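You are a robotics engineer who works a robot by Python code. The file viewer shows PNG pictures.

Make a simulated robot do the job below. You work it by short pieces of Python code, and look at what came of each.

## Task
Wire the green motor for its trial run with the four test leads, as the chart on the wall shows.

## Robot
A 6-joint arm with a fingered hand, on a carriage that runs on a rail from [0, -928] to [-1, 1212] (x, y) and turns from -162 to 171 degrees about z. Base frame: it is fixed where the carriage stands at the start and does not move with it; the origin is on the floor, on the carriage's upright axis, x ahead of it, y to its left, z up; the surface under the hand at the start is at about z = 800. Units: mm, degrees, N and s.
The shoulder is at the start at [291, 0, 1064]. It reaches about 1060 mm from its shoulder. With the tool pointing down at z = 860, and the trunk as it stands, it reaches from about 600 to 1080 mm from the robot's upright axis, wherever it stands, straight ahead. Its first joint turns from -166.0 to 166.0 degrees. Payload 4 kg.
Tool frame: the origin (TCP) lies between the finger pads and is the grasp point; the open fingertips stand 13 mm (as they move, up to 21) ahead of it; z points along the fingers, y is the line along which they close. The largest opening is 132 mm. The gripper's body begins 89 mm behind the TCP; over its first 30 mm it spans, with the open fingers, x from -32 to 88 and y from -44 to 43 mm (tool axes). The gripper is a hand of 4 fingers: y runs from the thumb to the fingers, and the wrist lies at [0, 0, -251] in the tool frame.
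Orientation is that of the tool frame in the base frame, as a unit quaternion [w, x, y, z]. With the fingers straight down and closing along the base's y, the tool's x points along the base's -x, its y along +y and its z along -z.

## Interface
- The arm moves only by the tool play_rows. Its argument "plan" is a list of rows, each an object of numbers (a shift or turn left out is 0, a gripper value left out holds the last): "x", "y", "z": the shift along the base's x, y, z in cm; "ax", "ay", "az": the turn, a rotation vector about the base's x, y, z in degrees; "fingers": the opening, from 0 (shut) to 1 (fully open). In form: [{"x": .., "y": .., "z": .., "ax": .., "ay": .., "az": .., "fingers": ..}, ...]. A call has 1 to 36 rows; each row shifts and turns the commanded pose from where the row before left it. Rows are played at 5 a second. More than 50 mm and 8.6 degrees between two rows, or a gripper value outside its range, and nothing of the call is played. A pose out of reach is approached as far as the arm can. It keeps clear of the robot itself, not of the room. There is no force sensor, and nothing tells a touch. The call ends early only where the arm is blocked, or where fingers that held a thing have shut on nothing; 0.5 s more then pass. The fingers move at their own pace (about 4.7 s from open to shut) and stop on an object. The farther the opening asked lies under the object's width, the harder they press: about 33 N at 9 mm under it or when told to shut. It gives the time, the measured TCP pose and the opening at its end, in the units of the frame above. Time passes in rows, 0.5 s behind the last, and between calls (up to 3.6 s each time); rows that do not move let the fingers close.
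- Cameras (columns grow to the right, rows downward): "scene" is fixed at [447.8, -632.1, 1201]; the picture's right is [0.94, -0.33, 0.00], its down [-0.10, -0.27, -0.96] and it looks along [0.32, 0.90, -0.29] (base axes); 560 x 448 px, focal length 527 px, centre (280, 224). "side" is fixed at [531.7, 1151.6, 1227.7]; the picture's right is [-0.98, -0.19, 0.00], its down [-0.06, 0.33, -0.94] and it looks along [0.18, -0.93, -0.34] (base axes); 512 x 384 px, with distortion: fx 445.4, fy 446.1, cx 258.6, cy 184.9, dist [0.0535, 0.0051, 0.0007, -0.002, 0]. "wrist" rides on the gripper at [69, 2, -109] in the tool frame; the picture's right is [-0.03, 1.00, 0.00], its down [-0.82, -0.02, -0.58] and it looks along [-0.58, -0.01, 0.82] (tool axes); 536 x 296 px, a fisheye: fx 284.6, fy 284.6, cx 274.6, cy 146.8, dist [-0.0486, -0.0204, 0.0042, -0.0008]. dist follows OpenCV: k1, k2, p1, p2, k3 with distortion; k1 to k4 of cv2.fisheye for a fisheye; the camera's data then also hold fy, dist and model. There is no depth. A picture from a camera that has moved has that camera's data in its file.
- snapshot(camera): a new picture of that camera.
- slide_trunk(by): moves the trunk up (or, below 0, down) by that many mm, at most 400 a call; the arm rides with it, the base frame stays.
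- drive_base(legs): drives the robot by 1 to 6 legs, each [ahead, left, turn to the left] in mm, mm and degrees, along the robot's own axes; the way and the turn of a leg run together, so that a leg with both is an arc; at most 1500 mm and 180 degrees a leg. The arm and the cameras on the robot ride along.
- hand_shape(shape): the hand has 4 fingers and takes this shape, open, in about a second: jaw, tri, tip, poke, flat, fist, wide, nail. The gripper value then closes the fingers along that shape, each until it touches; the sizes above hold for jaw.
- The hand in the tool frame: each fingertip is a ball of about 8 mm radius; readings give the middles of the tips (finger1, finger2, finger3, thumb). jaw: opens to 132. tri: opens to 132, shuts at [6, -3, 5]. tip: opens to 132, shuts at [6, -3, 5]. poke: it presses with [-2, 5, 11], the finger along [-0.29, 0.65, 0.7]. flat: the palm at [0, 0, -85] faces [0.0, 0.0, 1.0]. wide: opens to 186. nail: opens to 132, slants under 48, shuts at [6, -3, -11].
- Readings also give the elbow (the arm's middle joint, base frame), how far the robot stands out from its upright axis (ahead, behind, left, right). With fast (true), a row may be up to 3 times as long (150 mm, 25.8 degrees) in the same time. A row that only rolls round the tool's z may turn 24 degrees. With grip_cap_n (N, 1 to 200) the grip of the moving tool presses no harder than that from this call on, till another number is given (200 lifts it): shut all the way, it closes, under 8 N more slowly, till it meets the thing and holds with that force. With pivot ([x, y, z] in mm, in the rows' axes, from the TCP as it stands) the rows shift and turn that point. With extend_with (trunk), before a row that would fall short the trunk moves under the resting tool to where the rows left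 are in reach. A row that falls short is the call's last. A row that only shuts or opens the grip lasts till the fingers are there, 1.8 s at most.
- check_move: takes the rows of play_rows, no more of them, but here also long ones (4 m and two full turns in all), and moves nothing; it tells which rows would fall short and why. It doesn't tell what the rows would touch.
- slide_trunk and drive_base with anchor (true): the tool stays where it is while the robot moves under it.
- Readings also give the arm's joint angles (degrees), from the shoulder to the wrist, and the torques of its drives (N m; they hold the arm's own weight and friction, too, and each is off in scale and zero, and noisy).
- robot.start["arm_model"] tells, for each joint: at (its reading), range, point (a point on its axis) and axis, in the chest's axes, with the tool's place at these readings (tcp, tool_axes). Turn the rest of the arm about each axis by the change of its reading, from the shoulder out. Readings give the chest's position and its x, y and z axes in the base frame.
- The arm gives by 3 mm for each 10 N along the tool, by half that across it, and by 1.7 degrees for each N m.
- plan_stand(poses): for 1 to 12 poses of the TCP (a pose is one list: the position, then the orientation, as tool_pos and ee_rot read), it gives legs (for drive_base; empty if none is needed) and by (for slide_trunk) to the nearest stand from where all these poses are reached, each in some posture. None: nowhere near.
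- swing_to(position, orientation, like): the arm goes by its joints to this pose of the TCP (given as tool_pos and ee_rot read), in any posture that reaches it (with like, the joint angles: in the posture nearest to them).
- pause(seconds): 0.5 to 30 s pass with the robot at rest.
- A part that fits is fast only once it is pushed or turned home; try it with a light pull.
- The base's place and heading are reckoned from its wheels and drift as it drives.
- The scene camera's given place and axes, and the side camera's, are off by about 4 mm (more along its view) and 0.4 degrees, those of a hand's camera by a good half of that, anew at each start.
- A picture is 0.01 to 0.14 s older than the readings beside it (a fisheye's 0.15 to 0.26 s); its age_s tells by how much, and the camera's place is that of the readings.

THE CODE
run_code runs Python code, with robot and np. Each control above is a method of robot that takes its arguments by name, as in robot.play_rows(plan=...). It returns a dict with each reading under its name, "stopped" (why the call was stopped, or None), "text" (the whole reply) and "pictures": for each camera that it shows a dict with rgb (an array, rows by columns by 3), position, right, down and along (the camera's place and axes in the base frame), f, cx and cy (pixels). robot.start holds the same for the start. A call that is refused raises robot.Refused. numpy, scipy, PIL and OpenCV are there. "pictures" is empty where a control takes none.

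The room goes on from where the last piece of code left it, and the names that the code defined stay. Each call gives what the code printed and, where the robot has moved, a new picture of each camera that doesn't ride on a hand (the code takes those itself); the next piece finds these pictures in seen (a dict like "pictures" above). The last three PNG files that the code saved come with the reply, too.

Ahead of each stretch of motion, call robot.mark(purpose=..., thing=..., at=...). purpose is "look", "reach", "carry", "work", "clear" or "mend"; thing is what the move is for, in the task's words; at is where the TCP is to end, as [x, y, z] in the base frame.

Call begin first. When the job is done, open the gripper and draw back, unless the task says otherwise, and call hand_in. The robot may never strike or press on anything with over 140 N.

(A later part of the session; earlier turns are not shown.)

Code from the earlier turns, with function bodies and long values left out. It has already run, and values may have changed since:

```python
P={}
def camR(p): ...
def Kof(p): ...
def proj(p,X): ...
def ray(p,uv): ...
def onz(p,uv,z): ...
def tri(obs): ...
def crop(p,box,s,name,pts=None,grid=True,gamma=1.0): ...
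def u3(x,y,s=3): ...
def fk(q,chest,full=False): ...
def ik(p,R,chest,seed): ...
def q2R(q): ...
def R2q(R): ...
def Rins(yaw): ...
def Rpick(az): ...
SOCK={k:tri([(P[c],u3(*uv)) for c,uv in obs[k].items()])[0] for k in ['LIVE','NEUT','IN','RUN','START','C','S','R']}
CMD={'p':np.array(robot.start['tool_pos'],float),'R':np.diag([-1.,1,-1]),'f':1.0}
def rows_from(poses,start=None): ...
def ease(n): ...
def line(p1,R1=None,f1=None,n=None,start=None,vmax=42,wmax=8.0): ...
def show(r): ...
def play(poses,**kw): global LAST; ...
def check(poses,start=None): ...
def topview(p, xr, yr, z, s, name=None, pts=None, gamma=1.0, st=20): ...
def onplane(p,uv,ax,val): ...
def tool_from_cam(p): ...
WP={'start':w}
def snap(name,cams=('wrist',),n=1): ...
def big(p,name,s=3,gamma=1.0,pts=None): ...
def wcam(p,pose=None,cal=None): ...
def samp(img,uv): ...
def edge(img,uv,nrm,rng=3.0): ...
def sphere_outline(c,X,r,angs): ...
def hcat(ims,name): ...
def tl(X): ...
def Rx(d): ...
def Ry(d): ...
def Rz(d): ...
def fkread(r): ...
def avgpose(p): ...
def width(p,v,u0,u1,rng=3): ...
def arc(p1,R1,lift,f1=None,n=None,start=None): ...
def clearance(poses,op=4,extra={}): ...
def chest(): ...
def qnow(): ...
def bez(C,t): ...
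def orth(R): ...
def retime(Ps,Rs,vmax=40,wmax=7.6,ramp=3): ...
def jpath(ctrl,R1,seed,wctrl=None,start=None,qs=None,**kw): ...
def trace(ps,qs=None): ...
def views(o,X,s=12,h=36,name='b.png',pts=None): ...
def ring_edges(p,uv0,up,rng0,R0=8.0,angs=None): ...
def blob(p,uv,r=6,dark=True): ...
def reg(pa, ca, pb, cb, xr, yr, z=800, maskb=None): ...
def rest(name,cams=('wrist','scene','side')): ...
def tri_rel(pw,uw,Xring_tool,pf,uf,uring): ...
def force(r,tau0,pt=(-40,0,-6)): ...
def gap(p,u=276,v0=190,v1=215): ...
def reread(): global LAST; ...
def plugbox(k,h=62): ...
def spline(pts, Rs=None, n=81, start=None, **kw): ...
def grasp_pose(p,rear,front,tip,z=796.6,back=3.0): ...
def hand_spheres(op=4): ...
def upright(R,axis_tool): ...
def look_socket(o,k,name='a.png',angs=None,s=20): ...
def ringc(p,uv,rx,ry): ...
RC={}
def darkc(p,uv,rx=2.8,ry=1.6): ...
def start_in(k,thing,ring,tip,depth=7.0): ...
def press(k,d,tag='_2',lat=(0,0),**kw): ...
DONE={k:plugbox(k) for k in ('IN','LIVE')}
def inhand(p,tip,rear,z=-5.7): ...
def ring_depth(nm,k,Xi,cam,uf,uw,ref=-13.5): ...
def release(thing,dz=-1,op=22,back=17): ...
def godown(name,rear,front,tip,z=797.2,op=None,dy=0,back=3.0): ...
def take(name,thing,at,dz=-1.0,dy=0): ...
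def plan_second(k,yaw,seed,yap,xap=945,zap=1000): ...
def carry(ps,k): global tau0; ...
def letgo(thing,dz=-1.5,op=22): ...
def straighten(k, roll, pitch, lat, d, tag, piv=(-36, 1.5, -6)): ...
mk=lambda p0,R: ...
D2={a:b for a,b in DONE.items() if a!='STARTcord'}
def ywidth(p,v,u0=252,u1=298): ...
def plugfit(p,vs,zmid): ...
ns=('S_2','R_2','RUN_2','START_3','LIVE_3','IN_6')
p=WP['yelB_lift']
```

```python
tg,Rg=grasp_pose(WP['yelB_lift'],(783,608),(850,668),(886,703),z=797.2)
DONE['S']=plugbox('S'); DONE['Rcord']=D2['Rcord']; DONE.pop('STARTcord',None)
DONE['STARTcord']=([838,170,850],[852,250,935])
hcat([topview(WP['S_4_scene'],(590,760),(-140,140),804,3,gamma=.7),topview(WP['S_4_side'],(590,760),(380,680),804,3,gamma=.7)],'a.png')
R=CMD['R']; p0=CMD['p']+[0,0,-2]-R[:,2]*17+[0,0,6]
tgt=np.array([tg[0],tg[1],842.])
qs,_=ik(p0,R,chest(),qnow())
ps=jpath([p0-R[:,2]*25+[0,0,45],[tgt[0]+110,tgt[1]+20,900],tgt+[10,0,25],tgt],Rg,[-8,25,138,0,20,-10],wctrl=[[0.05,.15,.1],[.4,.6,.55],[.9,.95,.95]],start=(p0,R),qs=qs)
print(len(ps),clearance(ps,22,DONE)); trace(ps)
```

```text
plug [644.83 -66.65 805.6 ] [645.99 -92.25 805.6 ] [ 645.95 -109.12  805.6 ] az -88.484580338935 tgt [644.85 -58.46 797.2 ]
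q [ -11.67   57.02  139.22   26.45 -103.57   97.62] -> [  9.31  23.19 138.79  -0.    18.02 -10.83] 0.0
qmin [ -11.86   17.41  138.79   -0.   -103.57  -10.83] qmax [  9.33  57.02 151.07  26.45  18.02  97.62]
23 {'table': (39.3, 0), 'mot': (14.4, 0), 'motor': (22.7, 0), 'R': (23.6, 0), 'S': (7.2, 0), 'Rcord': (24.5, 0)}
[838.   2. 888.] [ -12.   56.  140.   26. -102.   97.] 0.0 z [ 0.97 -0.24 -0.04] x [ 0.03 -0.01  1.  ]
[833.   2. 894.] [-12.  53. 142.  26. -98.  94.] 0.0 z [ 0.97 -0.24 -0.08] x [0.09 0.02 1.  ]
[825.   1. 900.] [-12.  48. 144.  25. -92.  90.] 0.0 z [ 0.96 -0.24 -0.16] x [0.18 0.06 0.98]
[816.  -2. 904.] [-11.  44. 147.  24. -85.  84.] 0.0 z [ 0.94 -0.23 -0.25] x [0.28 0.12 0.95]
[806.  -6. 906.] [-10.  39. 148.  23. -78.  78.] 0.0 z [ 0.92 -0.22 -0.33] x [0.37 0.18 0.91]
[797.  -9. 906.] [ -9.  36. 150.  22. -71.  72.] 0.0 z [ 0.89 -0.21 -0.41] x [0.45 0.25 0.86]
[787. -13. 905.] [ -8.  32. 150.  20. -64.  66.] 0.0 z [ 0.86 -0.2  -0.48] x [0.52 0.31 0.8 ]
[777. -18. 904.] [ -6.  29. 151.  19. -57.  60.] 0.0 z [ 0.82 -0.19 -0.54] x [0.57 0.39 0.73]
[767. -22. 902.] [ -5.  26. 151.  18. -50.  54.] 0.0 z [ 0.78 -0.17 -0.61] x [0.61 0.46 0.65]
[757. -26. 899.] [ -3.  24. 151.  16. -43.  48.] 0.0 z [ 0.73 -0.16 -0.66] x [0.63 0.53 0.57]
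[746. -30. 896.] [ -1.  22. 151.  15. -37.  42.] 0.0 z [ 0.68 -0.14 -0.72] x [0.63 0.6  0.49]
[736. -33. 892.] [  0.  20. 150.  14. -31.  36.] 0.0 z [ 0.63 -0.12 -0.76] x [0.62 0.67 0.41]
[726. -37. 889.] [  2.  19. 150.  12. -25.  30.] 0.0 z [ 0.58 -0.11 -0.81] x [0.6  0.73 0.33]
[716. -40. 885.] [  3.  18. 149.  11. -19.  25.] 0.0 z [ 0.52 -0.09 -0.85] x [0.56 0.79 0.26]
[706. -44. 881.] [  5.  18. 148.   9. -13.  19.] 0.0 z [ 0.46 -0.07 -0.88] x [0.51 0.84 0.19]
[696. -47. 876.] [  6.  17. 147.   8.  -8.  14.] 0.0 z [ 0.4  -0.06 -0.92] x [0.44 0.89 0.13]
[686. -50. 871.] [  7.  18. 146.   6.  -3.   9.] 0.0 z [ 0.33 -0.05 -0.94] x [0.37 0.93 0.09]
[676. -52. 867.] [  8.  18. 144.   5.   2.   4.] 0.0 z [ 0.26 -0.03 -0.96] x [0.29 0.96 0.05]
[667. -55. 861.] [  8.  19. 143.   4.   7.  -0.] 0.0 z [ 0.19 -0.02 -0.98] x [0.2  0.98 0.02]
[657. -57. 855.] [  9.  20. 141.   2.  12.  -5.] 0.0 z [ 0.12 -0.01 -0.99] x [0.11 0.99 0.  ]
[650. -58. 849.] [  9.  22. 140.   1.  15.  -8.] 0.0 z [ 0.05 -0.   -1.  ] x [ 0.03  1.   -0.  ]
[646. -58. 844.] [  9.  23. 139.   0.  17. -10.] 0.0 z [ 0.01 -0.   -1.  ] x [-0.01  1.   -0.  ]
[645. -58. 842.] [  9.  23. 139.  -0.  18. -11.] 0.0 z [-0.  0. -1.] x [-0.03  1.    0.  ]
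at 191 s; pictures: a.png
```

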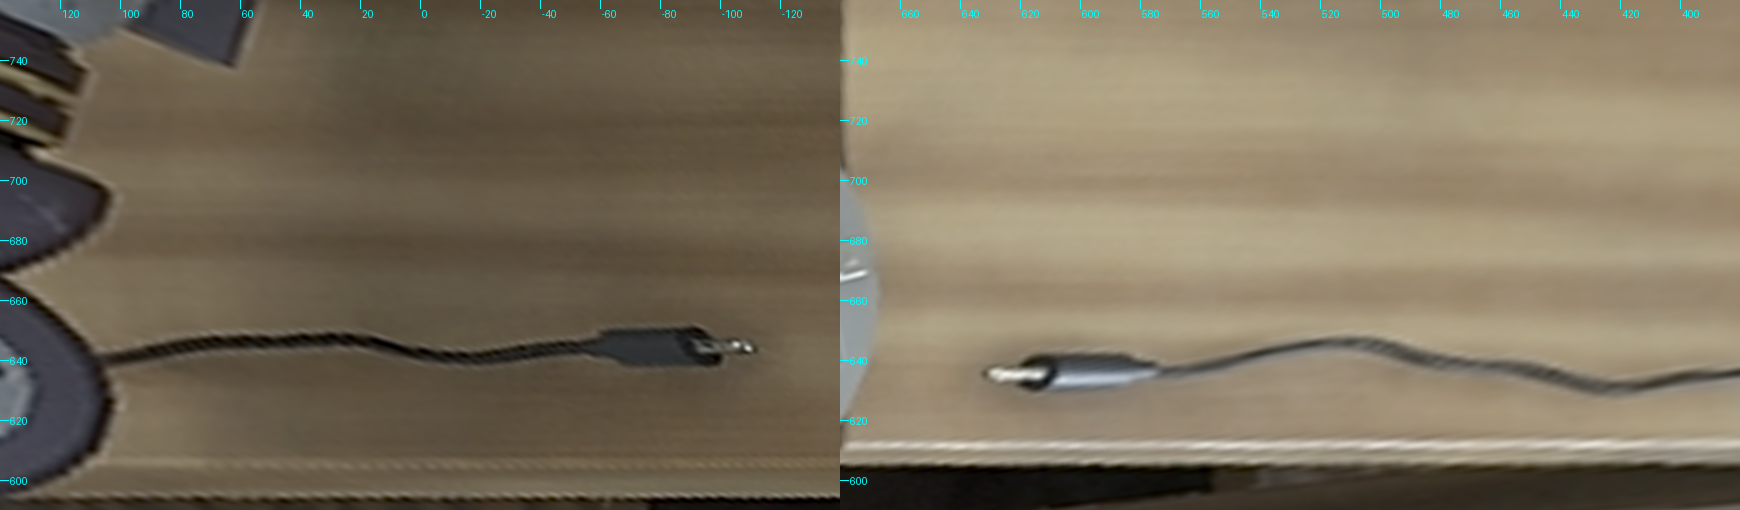

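```python
Rg=Rpick(-89.5); tgt=np.array([645,-58.5,842.])
for ctrl,w in [([p0+[-4,0,25],[812,-5,905],[770,-50,890],tgt+[15,0,20],tgt],[[0.0,.25,.05],[.1,.65,.35],[.7,.95,.9],[1,1,1]]),
               ([p0+[-8,0,25],[815,-5,905],[770,-50,890],tgt+[15,0,20],tgt],[[-.5,.25,.05],[-.3,.65,.35],[.7,.95,.9],[1,1,1]]),
               ([p0+[-8,0,25],[800,-5,905],[750,-50,890],tgt+[15,0,20],tgt],[[-.5,.3,.05],[-.3,.75,.35],[.7,1.0,.9],[1,1,1]])]:
    ps=jpath(ctrl,Rg,[-8,25,138,0,20,-10],wctrl=w,start=(p0,R),qs=qs)
    print(len(ps),clearance(ps,22,DONE))
trace(ps)
```

```text
q [ -11.67   57.02  139.22   26.45 -103.57   97.62] -> [  9.32  23.2  138.76  -0.    18.03  -9.82] 0.0
qmin [ -11.94   19.83  137.35   -0.   -103.57   -9.82] qmax [  9.32  57.02 144.37  26.45  18.03  97.62]
23 {'table': (38.4, 0), 'mot': (12.7, 0), 'motor': (21.2, 0), 'R': (22.3, 0), 'S': (6.0, 0), 'Rcord': (22.1, 5)}
q [ -11.67   57.02  139.22   26.45 -103.57   97.62] -> [  9.32  23.2  138.76  -0.    18.03  -9.82] 0.0
qmin [ -14.09   19.85  137.34   -0.   -103.57   -9.82] qmax [  9.32  57.02 143.27  32.41  18.03  97.62]
24 {'table': (37.7, 0), 'mot': (12.7, 0), 'motor': (21.0, 0), 'R': (22.8, 0), 'S': (6.3, 0), 'Rcord': (23.6, 0)}
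q [ -11.67   57.02  139.22   26.45 -103.57   97.62] -> [  9.32  23.2  138.76  -0.    18.03  -9.82] 0.0
qmin [ -14.01   19.42  136.77   -0.   -103.57   -9.82] qmax [  9.32  57.02 143.37  32.41  18.03  97.62]
24 {'table': (37.8, 0), 'mot': (12.5, 0), 'motor': (21.0, 0), 'R': (22.7, 0), 'S': (6.2, 0), 'Rcord': (23.6, 0)}
[839.   2. 886.] [ -12.   56.  140.   27. -102.   97.] 0.0 z [ 0.97 -0.25 -0.04] x [ 0.03 -0.01  1.  ]
[838.   1. 889.] [-13.  53. 141.  29. -97.  96.] 0.0 z [ 0.96 -0.27 -0.09] x [ 0.09 -0.02  1.  ]
[835.   1. 893.] [-14.  48. 142.  31. -88.  94.] 0.0 z [ 0.94 -0.29 -0.19] x [ 0.19 -0.03  0.98]
[830.  -0. 897.] [-14.  42. 143.  32. -77.  89.] 0.0 z [ 0.9  -0.31 -0.3 ] x [ 0.31 -0.04  0.95]
[824.  -2. 899.] [-13.  37. 143.  32. -66.  84.] 0.0 z [ 0.86 -0.3  -0.41] x [ 0.42 -0.03  0.91]
[818.  -4. 900.] [-12.  33. 143.  32. -57.  78.] 0.0 z [ 0.82 -0.28 -0.5 ] x [ 0.52 -0.    0.85]
[811.  -7. 900.] [-10.  29. 143.  31. -48.  72.] 0.0 z [ 0.77 -0.25 -0.59] x [0.61 0.04 0.79]
[804. -10. 900.] [ -8.  26. 143.  30. -40.  66.] 0.0 z [ 0.72 -0.22 -0.65] x [0.68 0.1  0.72]
[797. -14. 899.] [ -6.  24. 142.  28. -32.  59.] 0.0 z [ 0.68 -0.19 -0.71] x [0.74 0.18 0.65]
[790. -17. 898.] [ -4.  23. 142.  27. -26.  53.] 0.0 z [ 0.63 -0.15 -0.76] x [0.77 0.26 0.58]
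[782. -20. 896.] [ -2.  21. 141.  25. -20.  48.] 0.0 z [ 0.58 -0.12 -0.8 ] x [0.78 0.35 0.52]
[774. -24. 894.] [ -0.  21. 140.  23. -15.  42.] 0.0 z [ 0.54 -0.1  -0.84] x [0.78 0.44 0.45]
[766. -27. 892.] [  1.  20. 140.  21. -10.  36.] 0.0 z [ 0.49 -0.07 -0.87] x [0.76 0.53 0.38]
[758. -30. 890.] [  3.  20. 139.  19.  -5.  31.] 0.0 z [ 0.44 -0.05 -0.89] x [0.72 0.62 0.32]
[749. -34. 888.] [  4.  19. 138.  16.  -1.  26.] 0.0 z [ 0.4  -0.03 -0.92] x [0.67 0.7  0.26]
[740. -37. 885.] [  5.  19. 138.  15.   2.  20.] 0.0 z [ 0.35 -0.02 -0.94] x [0.6  0.77 0.21]
[730. -41. 882.] [  6.  19. 137.  12.   6.  15.] 0.0 z [ 0.3  -0.01 -0.95] x [0.52 0.84 0.16]
[719. -44. 878.] [  7.  20. 137.  10.   9.  10.] 0.0 z [ 0.25 -0.   -0.97] x [0.43 0.89 0.11]
[707. -47. 874.] [  7.  20. 137.   8.  12.   5.] 0.0 z [ 0.21  0.   -0.98] x [0.34 0.94 0.07]
[694. -51. 869.] [  8.  20. 137.   6.  14.   1.] 0.0 z [ 0.15  0.   -0.99] x [0.24 0.97 0.04]
[679. -54. 863.] [  8.  21. 137.   3.  16.  -4.] 0.0 z [ 0.1   0.   -0.99] x [0.13 0.99 0.01]
[663. -57. 855.] [  9.  22. 138.   1.  18.  -8.] 0.0 z [ 0.05 -0.   -1.  ] x [0.04 1.   0.  ]
[649. -58. 846.] [  9.  23. 139.   0.  18. -10.] 0.0 z [ 0.01 -0.   -1.  ] x [-0.  1. -0.]
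[645. -58. 842.] [  9.  23. 139.  -0.  18. -10.] 0.0 z [ 0. -0. -1.] x [-0.01  1.   -0.  ]
at 191 s; pictures: none, as the robot has not moved
```

```python
p0,R=release('yellow lead plug in MOTOR S',dz=-2)
ctrl,w=[p0+[-10,0,22],[800,-5,905],[750,-50,890],tgt+[15,0,20],tgt],[[0,.3,.05],[0.1,.75,.35],[.7,1.0,.9],[1,1,1]]
ps=jpath(ctrl,Rg,[-8,25,138,0,20,-10],wctrl=w); print(len(ps),clearance(ps,22,DONE))
r=check(ps)
if 'every row is in reach' in r['text']:
    robot.mark(purpose='reach',thing='black lead, near plug',at=[645,-58.5,797])
    play(ps); o=rest('blkB_pre'); big(o['wrist'],'a.png'); views(o,SOCK['C'],10,42,'b.png')
```

```text
t 192.5 stop None pos [838.7, 3.3, 884.5] err [-0.76  1.69 -0.44] rot err [0.09 0.14 0.03] open 22.0
  q [-11.9, 56.9, 0.0, 139.2, 26.6, -103.2, 97.7] tau [-0.57, -23.49, -0.24, -0.45, 0.13, -1.17, 0.15] chest [291.3, -0.5, 1064.6]
  tips [[17.5, 19.1, -9.7], [-17.6, 18.8, -10.7], [-18.0, -18.8, -11.4], [19.0, -18.1, -10.1]]
q [ -11.67   57.02  139.21   26.44 -103.56   97.61] -> [  9.31  23.21 138.75  -0.    18.04  -9.81] 0.0
qmin [ -11.99   19.46  136.74   -0.   -103.56   -9.81] qmax [  9.31  57.02 144.61  26.44  18.04  97.61]
23 {'table': (38.2, 0), 'mot': (12.3, 0), 'motor': (21.4, 0), 'R': (22.5, 0), 'S': (6.2, 0), 'Rcord': (23.3, 0)}
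every row is in reach
fingertips at the last pose, as now bent (base frame): [[664.0, -39.0, 851.0], [665.0, -75.0, 852.0], [627.0, -75.0, 852.0], [626.0, -38.0, 851.0]]
t 197.5 stop None pos [645.0, -58.6, 842.3] err [ 0.  -0.1  0.3] rot err [-0.24 -0.08  0.31] open 22.0
  q [9.1, 23.1, 0.0, 138.9, -0.6, 17.9, -9.4] tau [-0.37, -17.72, -0.01, -3.31, -0.16, 0.16, 0.17] chest [291.2, -0.5, 1064.6]
  tips [[17.5, 19.1, -9.7], [-17.6, 18.8, -10.7], [-18.0, -18.8, -11.4], [19.0, -18.1, -10.1]]
cam-derived tcp [643.87 -58.66 841.71] err [-1.13 -0.16 -0.29] [-0.34 -0.08  0.43]
at 197 s; pictures: scene, side, a.png, b.png
```

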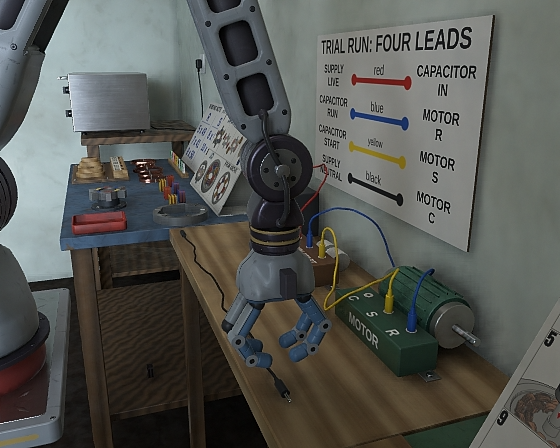

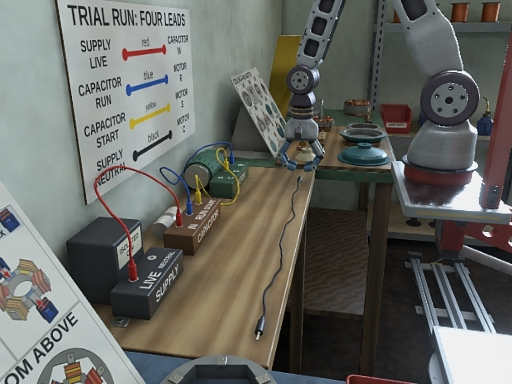

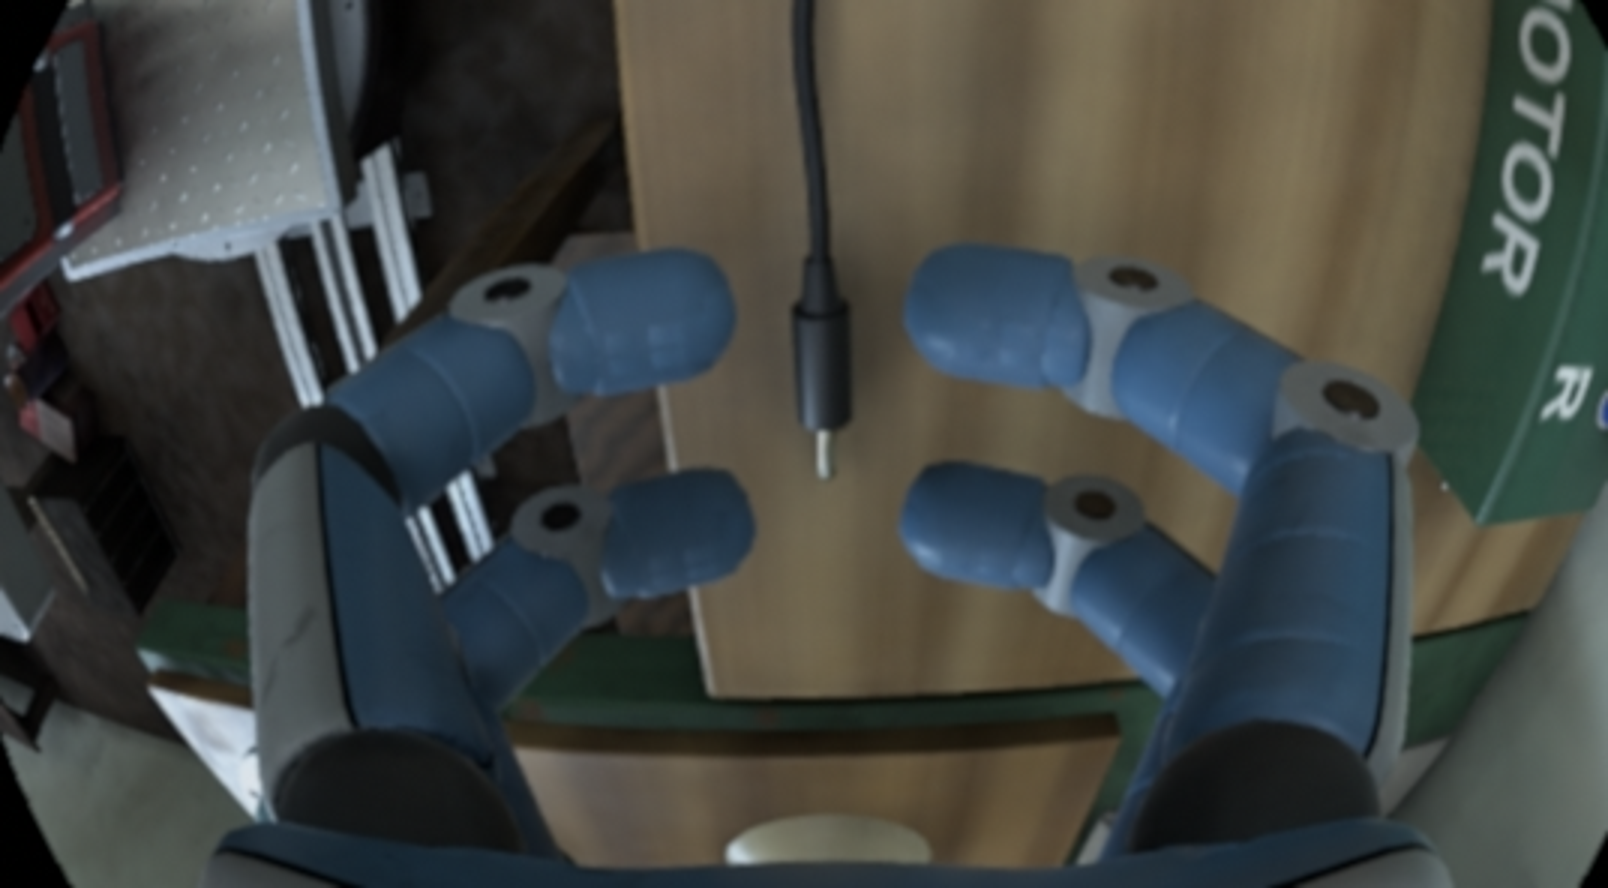

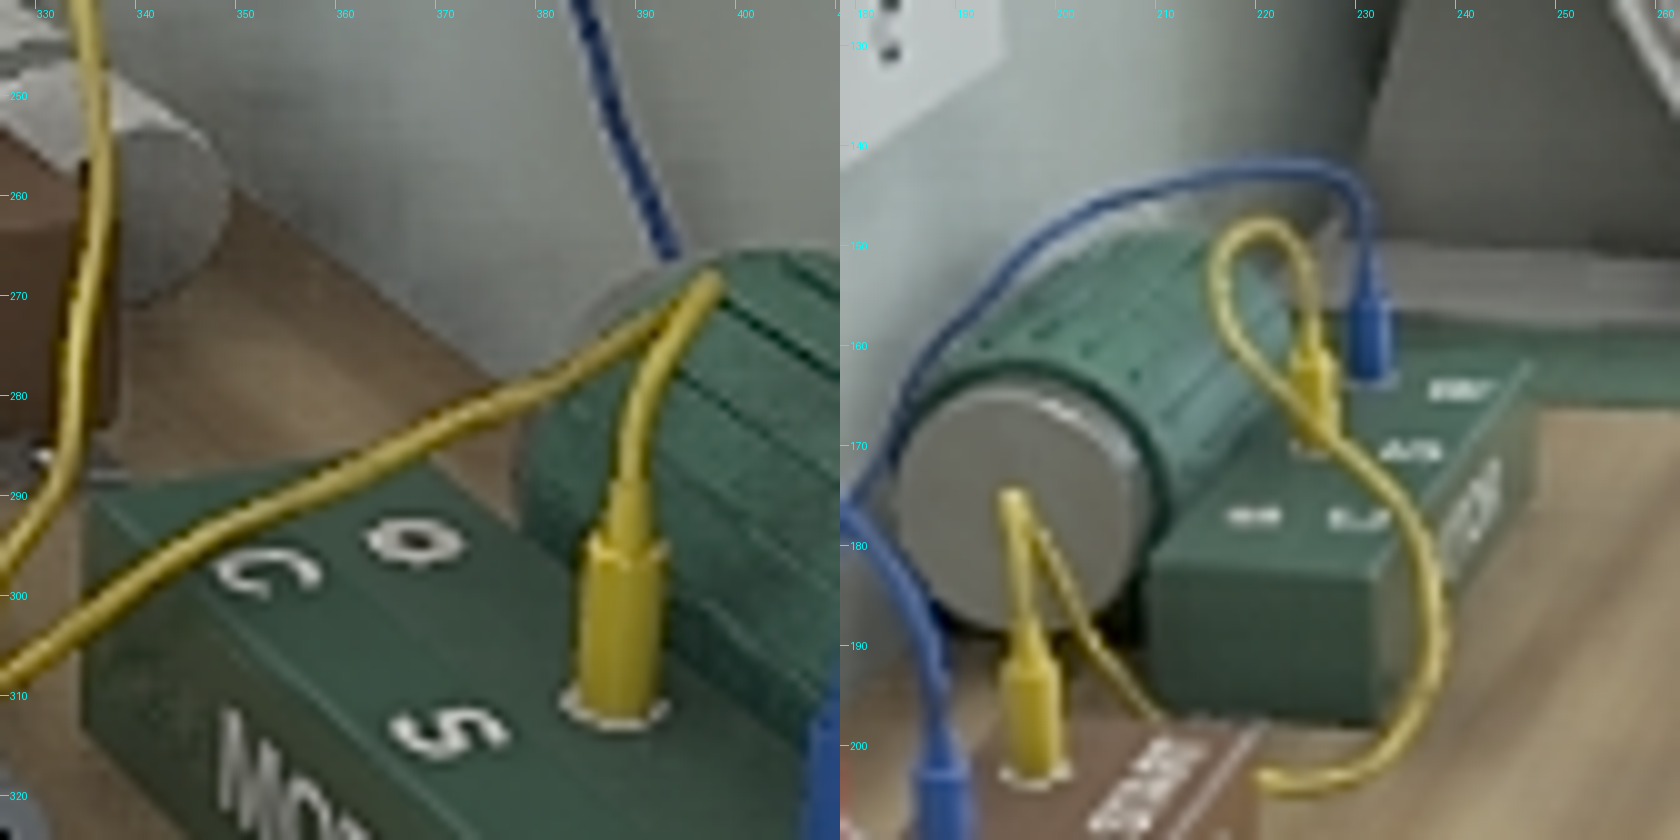

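```python
def polyl(pts,n=200):
    pts=np.array(pts,float); d=np.r_[0,np.cumsum(np.linalg.norm(np.diff(pts,axis=0),axis=1))]; t=np.linspace(0,d[-1],n)
    return np.c_[np.interp(t,d,pts[:,0]),np.interp(t,d,pts[:,1])]
ds=proj(P['scene'],SOCK['C'])-RC['scene','C']; dd=proj(P['side'],SOCK['C'])-RC['side','C']; print(ds,dd)
sd=polyl([(221,148),(217.5,149.5),(216,153),(216.5,157),(219,161.5),(224,167),(230,172),(235,177),(237.8,185),(238,192),(235,200),(230,203.5),(224,204),(220,203)])
YC=[]
for u in [(396,269.5),(390,273.8),(385,276.7),(380,279),(370,282.8),(360,287.5),(350,292.5),(340,299),(330,305.5),(326,308)]:
    best=min((sum(np.linalg.norm(x) for x in e),tuple(X)) for X,e in (tri([(P['scene'],np.array(u)+ds),(P['side'],s+dd)]) for s in sd))
    print(u,np.array(best[1]),round(best[0],2)); YC.append(best[1])
YC=np.array(YC)
```

```text
[ 1.27 -1.54] [0.51 0.79]
(396, 269.5) [857.58   2.69 909.86] 0.0
(390, 273.8) [863.84  28.22 892.36] 0.0
(385, 276.7) [858.61  33.63 886.16] 0.2
(380, 279) [852.83  38.85 880.74] 0.24
(370, 282.8) [840.69  47.49 872.92] 0.28
(360, 287.5) [826.4   53.64 864.11] 0.14
(350, 292.5) [812.21  59.81 854.94] 0.24
(340, 299) [799.76  68.85 841.9 ] 0.24
(330, 305.5) [791.06  87.47 823.26] 0.0
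(326, 308) [791.15 102.74 811.84] 0.0
at 197 s; pictures: none, as the robot has not moved
```

```python
godown('blkB',(821.5,308),(824.5,423),(827,478),back=5.0)
```

```text
plug [644.57 -62.73 805.6 ] [644.86 -89.24 805.6 ] [ 645.24 -103.64  805.6 ] az -89.06426210757769 tgt [644.34 -52.99 797.2 ]
{'table': (-0.8, 6)}
t 199.1 stop None pos [645.0, -50.7, 797.9] err [0.66 2.29 0.7 ] rot err [-0.24 -0.08 -0.13] open 22.4
  q [8.2, 30.2, 0.0, 139.2, -0.8, 10.6, -8.1] tau [-1.26, -17.72, -0.67, -1.95, 0.16, -0.18, 0.08] chest [291.1, -0.5, 1064.7]
  tips [[17.9, 18.9, -11.0], [-17.6, 18.8, -10.7], [-18.0, -18.8, -11.4], [18.6, -19.0, -11.2]]
cam-derived tcp [643.35 -53.45 797.14] err [-0.99 -0.46 -0.06] [-0.12 -0.12 -0.18]
F [-1.03 -0.92 -2.96]
at 200 s; pictures: scene, side, a.png
```

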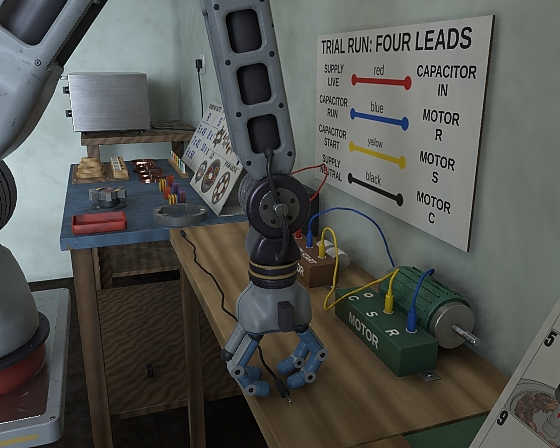

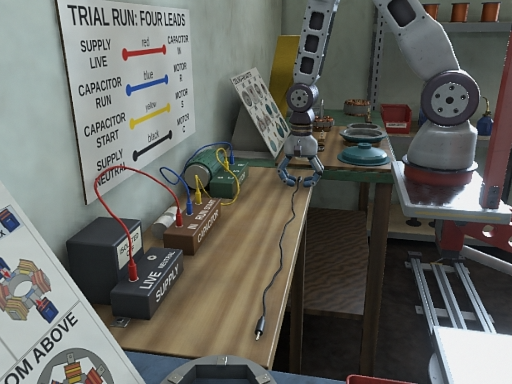

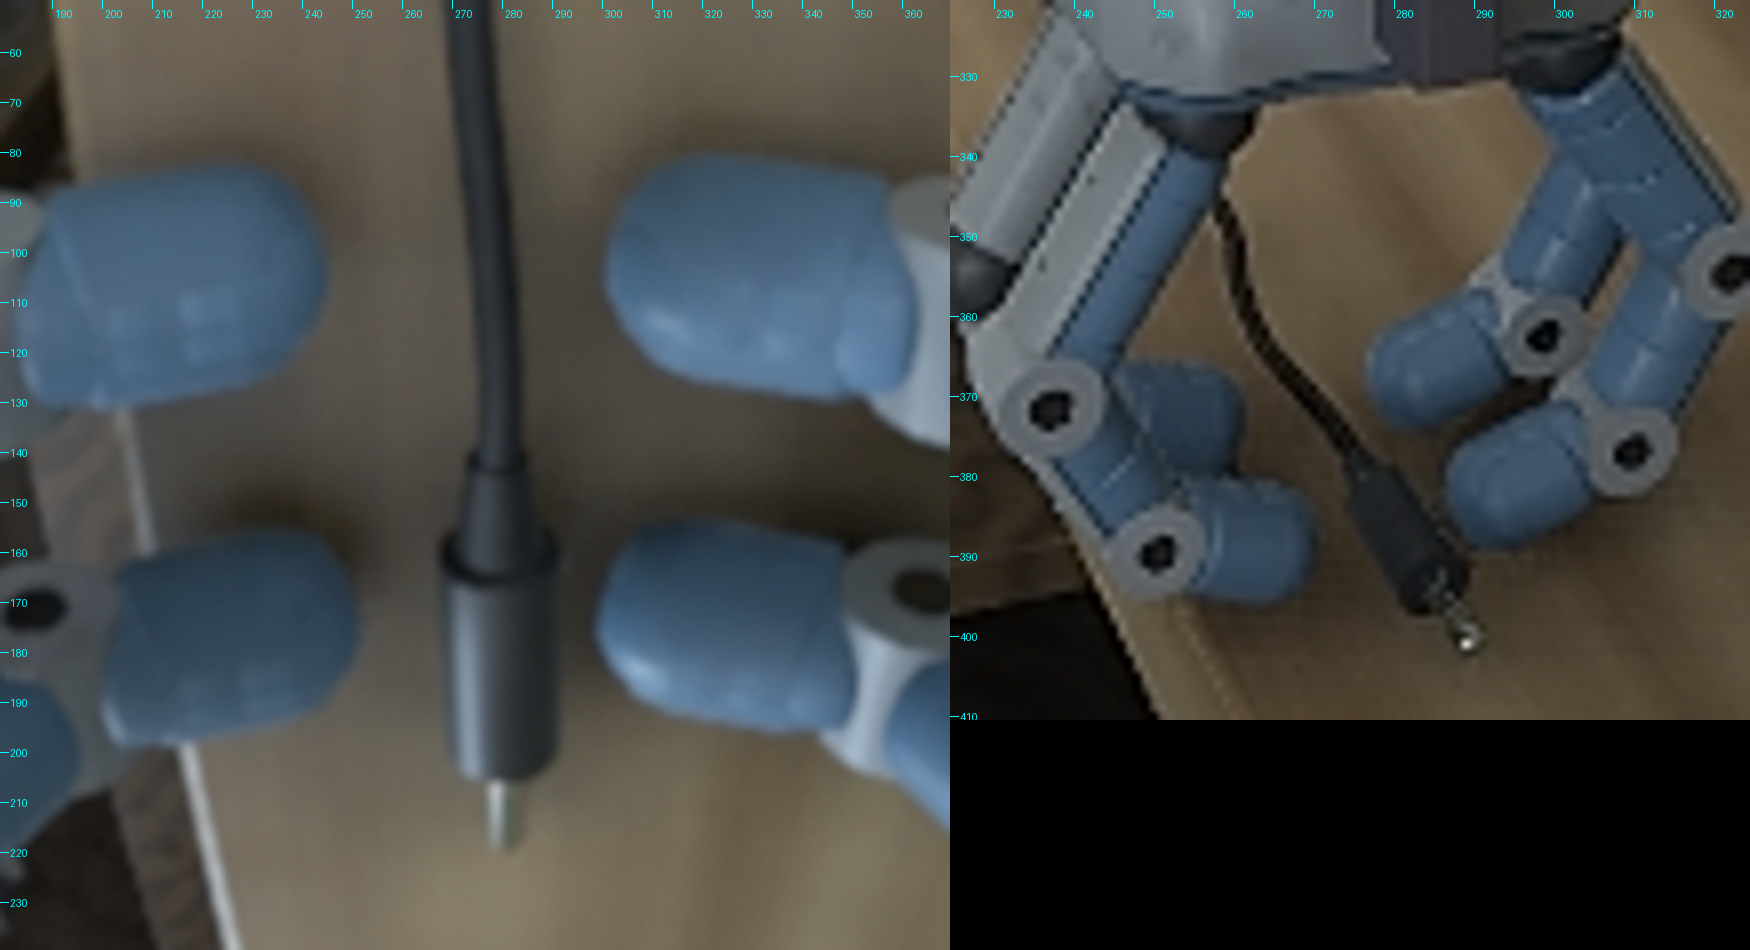

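```python
def take(name,thing,at,dz=-1.0,dy=0,dx=0):
    R=CMD['R']; tgt=CMD['p']+[0,0,dz]+R[:,1]*dy+R[:,0]*dx
    play([(tgt,R,None),(tgt,R,0.0),(tgt,R,0.0)],grip_cap_n=5); a=snap(name+'_grip')['wrist']
    robot.mark(purpose='carry',thing=thing,at=[float(x) for x in at])
    play([(tgt+[0,0,d],R,None) for d in (4,12,20,28)]); o=rest(name+'_lift')
    hcat([crop(x,(235,70,315,230),7,None,gamma=.8) for x in (a,o['wrist'],WP['yelB_lift'])],'a.png'); return o
o=take('blkB','black lead, near plug, to MOTOR C',[854,60,908],dz=-1.0,dy=2.0,dx=-1.0)
```

```text
t 202.1 stop None pos [648.6, -53.1, 797.3] err [2.25 0.86 1.1 ] rot err [-0.16 -0.16 -0.29] open 2.9
  q [8.4, 30.3, 0.0, 138.8, -0.4, 10.7, -8.7] tau [-1.02, -17.06, -0.32, -1.78, -0.02, 0.08, 0.21] chest [291.1, -0.5, 1064.7]
  tips [[18.0, 6.9, -10.8], [-19.0, 10.5, -10.5], [-18.7, -11.8, -11.1], [18.2, -7.6, -11.6]]
cam-derived tcp [646.49 -54.11 795.98] err [ 0.14 -0.15 -0.22] [-0.15 -0.21 -0.11]
t 203.4 stop None pos [646.1, -54.8, 823.1] err [-0.25 -0.84 -1.1 ] rot err [-0.24 -0.08 -0.29] open 2.1
  q [8.4, 26.1, 0.0, 138.8, -0.7, 14.9, -8.4] tau [-0.89, -16.83, -0.35, -4.03, 0.01, -0.05, 0.2] chest [291.3, -0.5, 1064.6]
  tips [[17.8, 6.9, -9.5], [-19.0, 10.5, -10.5], [-18.7, -11.8, -11.1], [18.2, -7.6, -11.6]]
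cam-derived tcp [646.46 -55.16 821.92] err [ 0.1  -1.21 -2.28] [-0.18 -0.03 -0.18]
at 203 s; pictures: scene, side, a.png
```

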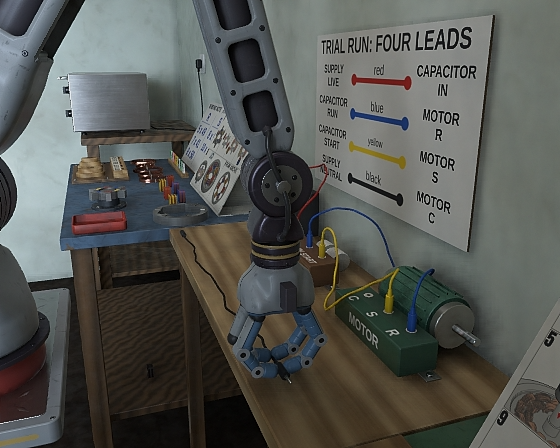

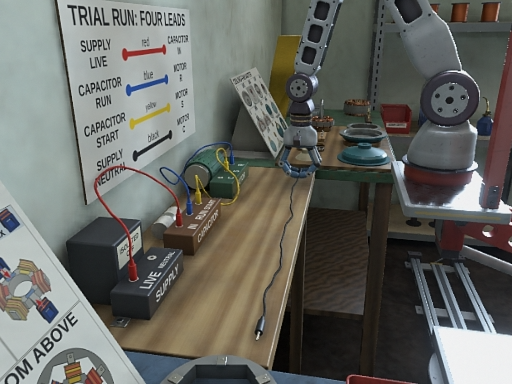

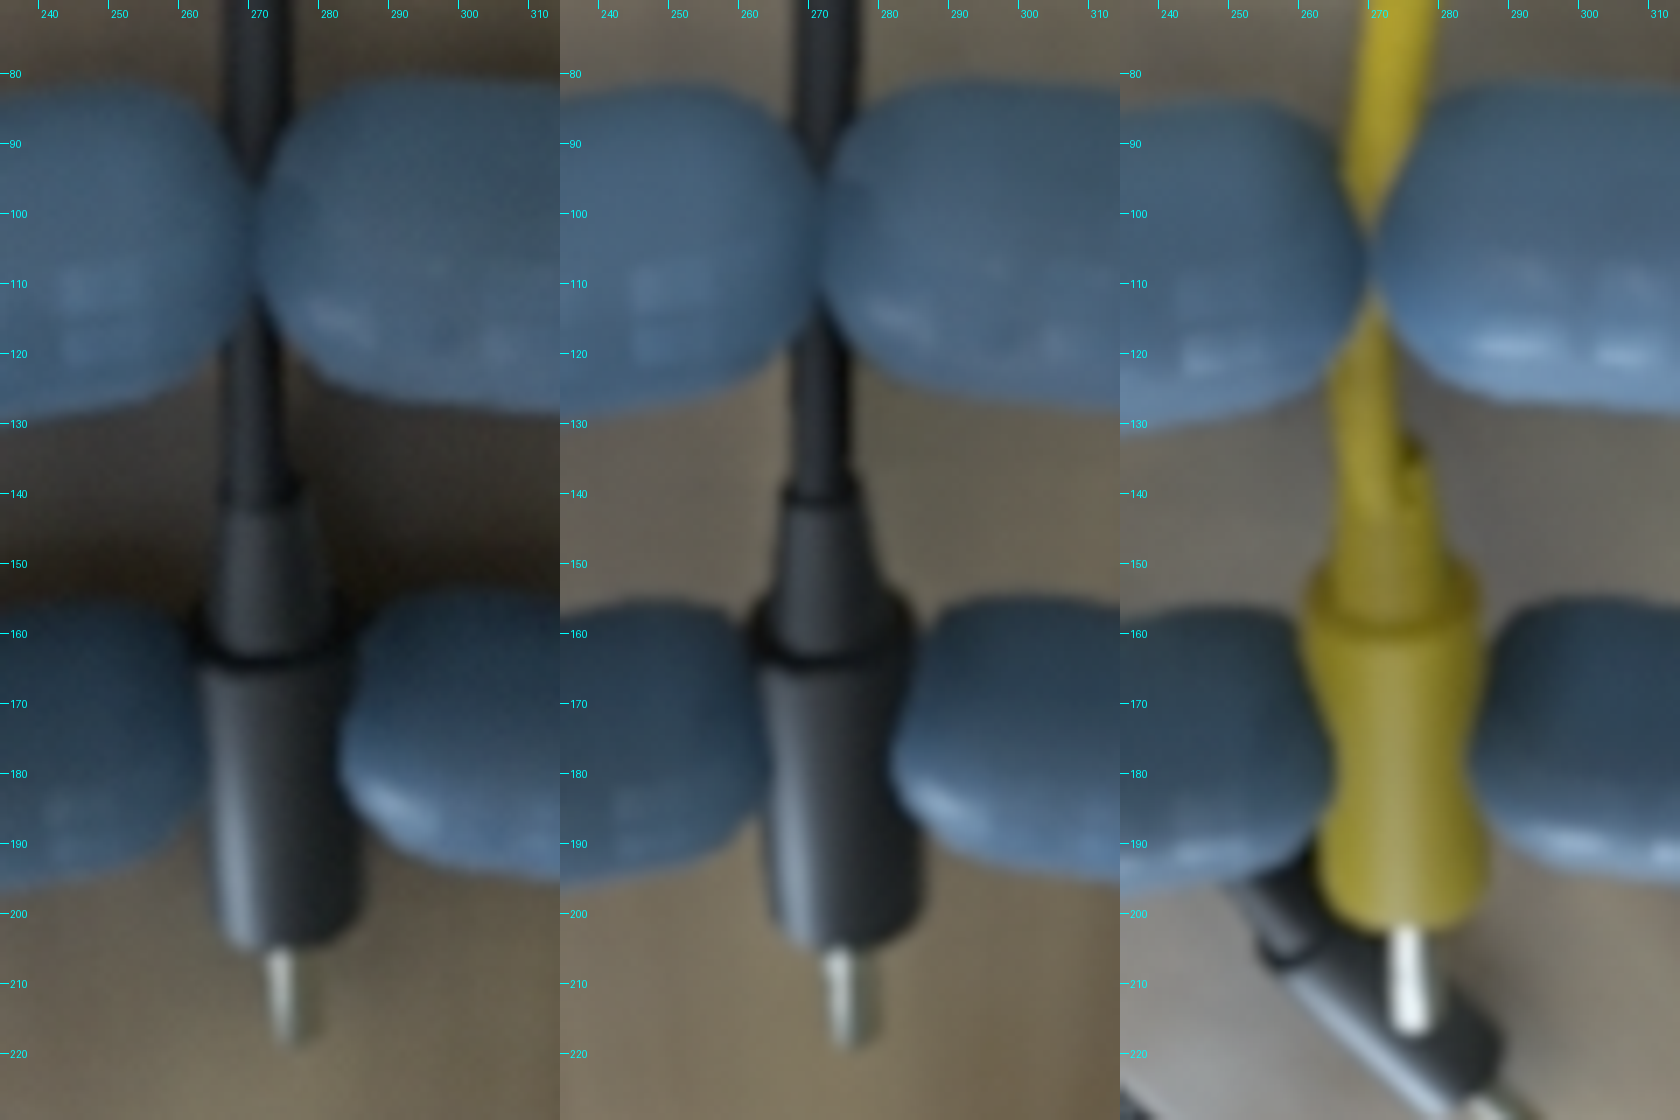

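```python
TIP,AX=inhand(WP['blkB_lift'],(276.6,219),(273.2,159.5),-6.5)
print(np.degrees(np.arctan2(AX[1],-AX[0])))
k='C'; D2=dict(DONE); D2['Stop']=([845,-6,895],[866,28,915])
for yaw in (-10,-14,-18,-22):
    R1=upright(Rins(yaw),[AX[0],AX[1]*.6,AX[2]*.5])
    fin=SOCK[k]*[1,1,0]+[1,0,826]-R1@TIP
    print(yaw,fin,clearance([(fin,R1,0)],4,D2),clearance([(fin,R1,0)],22,D2))
R1=upright(Rins(-14),[AX[0],AX[1]*.6,AX[2]*.5])
pre=SOCK[k]*[1,1,0]+[3,1.5,854]-R1@TIP; print(pre)
for ctrl,w in [([[730,-40,890],[855,55,975],pre+[6,4,52],pre],[[0.4,.1,.3],[.9,.7,.9]]),
               ([[740,-30,890],[855,60,975],pre+[6,4,52],pre],[[0.6,.05,.3],[1.1,.65,.9]])]:
    ps=jpath(ctrl,R1,[-20,55,138,35,-100,95],wctrl=w); print(len(ps),clearance(ps,4,D2))
    print('pin-cord',min(np.linalg.norm(YC-(p+R@TIP),axis=1).min() for p,R,_ in ps))
trace(ps)
```

```text
tip [-54.14  -0.07  -6.5 ] rear [-11.34  -0.72  -7.3 ]
0.8661626057397069
-10 [853.68  59.76 880.08] {'table': (24.4, 0), 'mot': (-3.0, 0), 'motor': (9.5, 0), 'S': (16.5, 0), 'STARTcord': (42.9, 0), 'Stop': (2.9, 0)} {'table': (24.4, 0), 'mot': (5.4, 0), 'motor': (9.2, 0), 'S': (8.7, 0), 'STARTcord': (36.8, 0), 'Stop': (2.8, 0)}
-14 [853.54  59.29 880.08] {'table': (24.4, 0), 'mot': (-3.0, 0), 'motor': (9.5, 0), 'S': (18.2, 0), 'STARTcord': (39.7, 0), 'Stop': (5.2, 0)} {'table': (24.4, 0), 'mot': (5.9, 0), 'motor': (7.9, 0), 'S': (11.0, 0), 'STARTcord': (33.4, 0), 'Stop': (4.6, 0)}
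-18 [853.37  58.83 880.08] {'table': (24.4, 0), 'mot': (-3.0, 0), 'motor': (8.9, 0), 'S': (20.0, 0), 'STARTcord': (36.9, 0), 'Stop': (7.4, 0)} {'table': (24.4, 0), 'mot': (5.9, 0), 'motor': (6.5, 0), 'S': (13.6, 0), 'STARTcord': (30.6, 0), 'Stop': (6.5, 0)}
-22 [853.17  58.38 880.08] {'table': (24.4, 0), 'mot': (-3.0, 0), 'motor': (7.7, 0), 'S': (22.0, 0), 'STARTcord': (34.7, 0), 'Stop': (9.6, 0)} {'table': (24.4, 0), 'mot': (5.9, 0), 'motor': (5.2, 0), 'S': (16.3, 0), 'STARTcord': (28.5, 0), 'Stop': (8.4, 0)}
[855.54  60.79 908.08]
q [  8.56  26.03 138.8   -0.    15.16  -9.5 ] -> [-20.85  52.95 136.1   35.13 -96.89  95.72] 0.0
qmin [-20.85  17.43 136.1   -0.   -96.89  -9.5 ] qmax [  8.56  52.95 142.2   35.13  15.16  95.72]
23 {'table': (25.2, 0), 'mot': (13.1, 22), 'motor': (7.5, 22), 'S': (19.5, 22), 'Rcord': (56.9, 12), 'STARTcord': (37.3, 20), 'Stop': (4.4, 21)}
pin-cord 16.463302296395888
q [  8.56  26.03 138.8   -0.    15.16  -9.5 ] -> [-20.85  52.95 136.1   35.13 -96.89  95.72] 0.0
qmin [-21.14  17.66 136.1   -0.   -96.89  -9.5 ] qmax [  8.56  52.95 140.51  35.58  15.16  95.72]
23 {'table': (25.1, 0), 'mot': (13.1, 22), 'motor': (7.5, 22), 'S': (19.5, 22), 'Rcord': (58.6, 11), 'STARTcord': (36.3, 20), 'Stop': (4.6, 21)}
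pin-cord 17.982974254576384
[649. -53. 826.] [  8.  26. 139.   0.  15.  -9.] 0.0 z [ 0.01  0.   -1.  ] x [0. 1. 0.]
[657. -51. 832.] [  8.  25. 139.   2.  15.  -7.] 0.0 z [ 0.04  0.   -1.  ] x [0.06 1.   0.  ]
[671. -46. 842.] [  7.  24. 138.   4.  13.  -3.] 0.0 z [ 0.08  0.01 -1.  ] x [0.14 0.99 0.02]
[687. -40. 853.] [  7.  22. 138.   7.  11.   1.] 0.0 z [ 0.15  0.01 -0.99] x [0.25 0.97 0.04]
[703. -33. 864.] [  5.  21. 138.   9.   9.   6.] 0.0 z [ 0.21  0.   -0.98] x [0.34 0.94 0.08]
[718. -26. 875.] [  4.  20. 138.  11.   6.  11.] 0.0 z [ 0.27  0.   -0.96] x [0.42 0.9  0.12]
[732. -18. 885.] [  3.  19. 139.  14.   3.  16.] 0.0 z [ 0.34 -0.   -0.94] x [0.5  0.85 0.18]
[747. -11. 894.] [  1.  18. 139.  16.  -1.  21.] 0.0 z [ 0.4  -0.01 -0.92] x [0.56 0.79 0.24]
[760.  -3. 904.] [ -1.  18. 139.  18.  -5.  26.] 0.0 z [ 0.46 -0.02 -0.89] x [0.62 0.73 0.31]
[773.   5. 912.] [ -2.  18. 139.  20.  -9.  31.] 0.0 z [ 0.52 -0.03 -0.85] x [0.65 0.66 0.38]
[786.  13. 920.] [ -4.  18. 140.  22. -14.  37.] 0.0 z [ 0.58 -0.05 -0.81] x [0.68 0.58 0.45]
[797.  20. 927.] [ -6.  18. 140.  24. -19.  42.] 0.0 z [ 0.64 -0.06 -0.77] x [0.69 0.5  0.53]
[808.  27. 933.] [ -8.  19. 140.  26. -25.  47.] 0.0 z [ 0.69 -0.08 -0.72] x [0.68 0.42 0.6 ]
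[819.  34. 938.] [-10.  20. 140.  27. -31.  53.] 0.0 z [ 0.74 -0.11 -0.67] x [0.66 0.34 0.67]
[828.  41. 942.] [-12.  22. 140.  29. -37.  59.] 0.0 z [ 0.78 -0.13 -0.61] x [0.62 0.26 0.74]
[836.  46. 945.] [-14.  25. 141.  31. -44.  65.] 0.0 z [ 0.83 -0.16 -0.54] x [0.56 0.18 0.81]
[844.  52. 946.] [-16.  27. 140.  32. -52.  71.] 0.0 z [ 0.86 -0.18 -0.47] x [0.49 0.11 0.86]
[850.  56. 944.] [-18.  31. 140.  34. -60.  77.] 0.0 z [ 0.9  -0.21 -0.39] x [0.4  0.05 0.91]
[854.  59. 940.] [-20.  36. 140.  35. -69.  83.] 0.0 z [ 0.93 -0.23 -0.29] x [0.3  0.   0.95]
[857.  61. 932.] [-21.  42. 139.  35. -80.  89.] 0.0 z [ 0.95 -0.25 -0.19] x [ 0.19 -0.02  0.98]
[857.  62. 920.] [-21.  48. 138.  36. -89.  93.] 0.0 z [ 0.96 -0.25 -0.09] x [ 0.09 -0.02  1.  ]
[856.  61. 911.] [-21.  52. 137.  35. -95.  95.] 0.0 z [ 0.97 -0.25 -0.03] x [ 0.03 -0.02  1.  ]
[856.  61. 908.] [-21.  53. 136.  35. -97.  96.] 0.0 z [ 0.97 -0.24 -0.01] x [ 0.01 -0.01  1.  ]
at 203 s; pictures: none, as the robot has not moved
```

```python
R1=upright(Rins(-17),[AX[0],AX[1]*.6,AX[2]*.5])
pre=SOCK['C']*[1,1,0]+[3,1.5,854]-R1@TIP
ctrl,w=[[735,-35,890],[850,60,975],pre+[4,4,52],pre],[[0.5,.08,.3],[1.0,.68,.9]]
ps=jpath(ctrl,R1,[-22,55,138,38,-100,95],wctrl=w); cl=clearance(ps,4,D2); print(len(ps),cl)
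r=check(ps)
if 'every row is in reach' in r['text'] and min(v[0] for v in cl.values())>4:
    Xi,Xh=carry(ps,'C'); print(Xi,Xh)
```

```text
q [  8.56  26.03 138.8   -0.    15.16  -9.5 ] -> [-22.53  52.89 134.95  39.74 -95.52  95.54] 0.0
qmin [-22.61  17.4  134.95  -0.   -95.52  -9.5 ] qmax [  8.56  52.89 141.27  39.74  15.16  95.54]
23 {'table': (25.1, 0), 'mot': (13.1, 22), 'motor': (7.4, 22), 'S': (20.8, 22), 'STARTcord': (34.7, 20), 'Stop': (6.3, 21)}
every row is in reach
fingertips at the last pose, as now bent (base frame): [[844.0, 58.0, 925.0], [842.0, 55.0, 889.0], [849.0, 77.0, 889.0], [848.0, 72.0, 926.0]]
t 208.5 stop None pos [855.6, 61.1, 907.5] err [ 0.18  0.66 -0.58] rot err [-0.01  0.12  0.17] open 0.0
  q [-22.6, 52.9, 0.0, 135.0, 39.7, -95.5, 95.4] tau [-0.51, -24.75, -0.11, -0.5, 0.17, -1.25, 0.19] chest [291.3, -0.5, 1064.6]
  tips [[17.6, 4.4, -11.0], [-17.3, 8.9, -12.4], [-18.6, -11.0, -11.1], [18.9, -6.9, -11.1]]
cam-derived tcp [855.6   60.18 906.06] err [ 0.18 -0.26 -2.02] [-0.12  0.12  0.1 ]
ring by size [-63.     1.39  -8.04] by height [-63.15   1.39  -7.92] [279.47 230.64] 0.06
[-63.     1.39  -8.04] [-63.15   1.39  -7.92]
at 209 s; pictures: scene, side, a.png, b.png
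```

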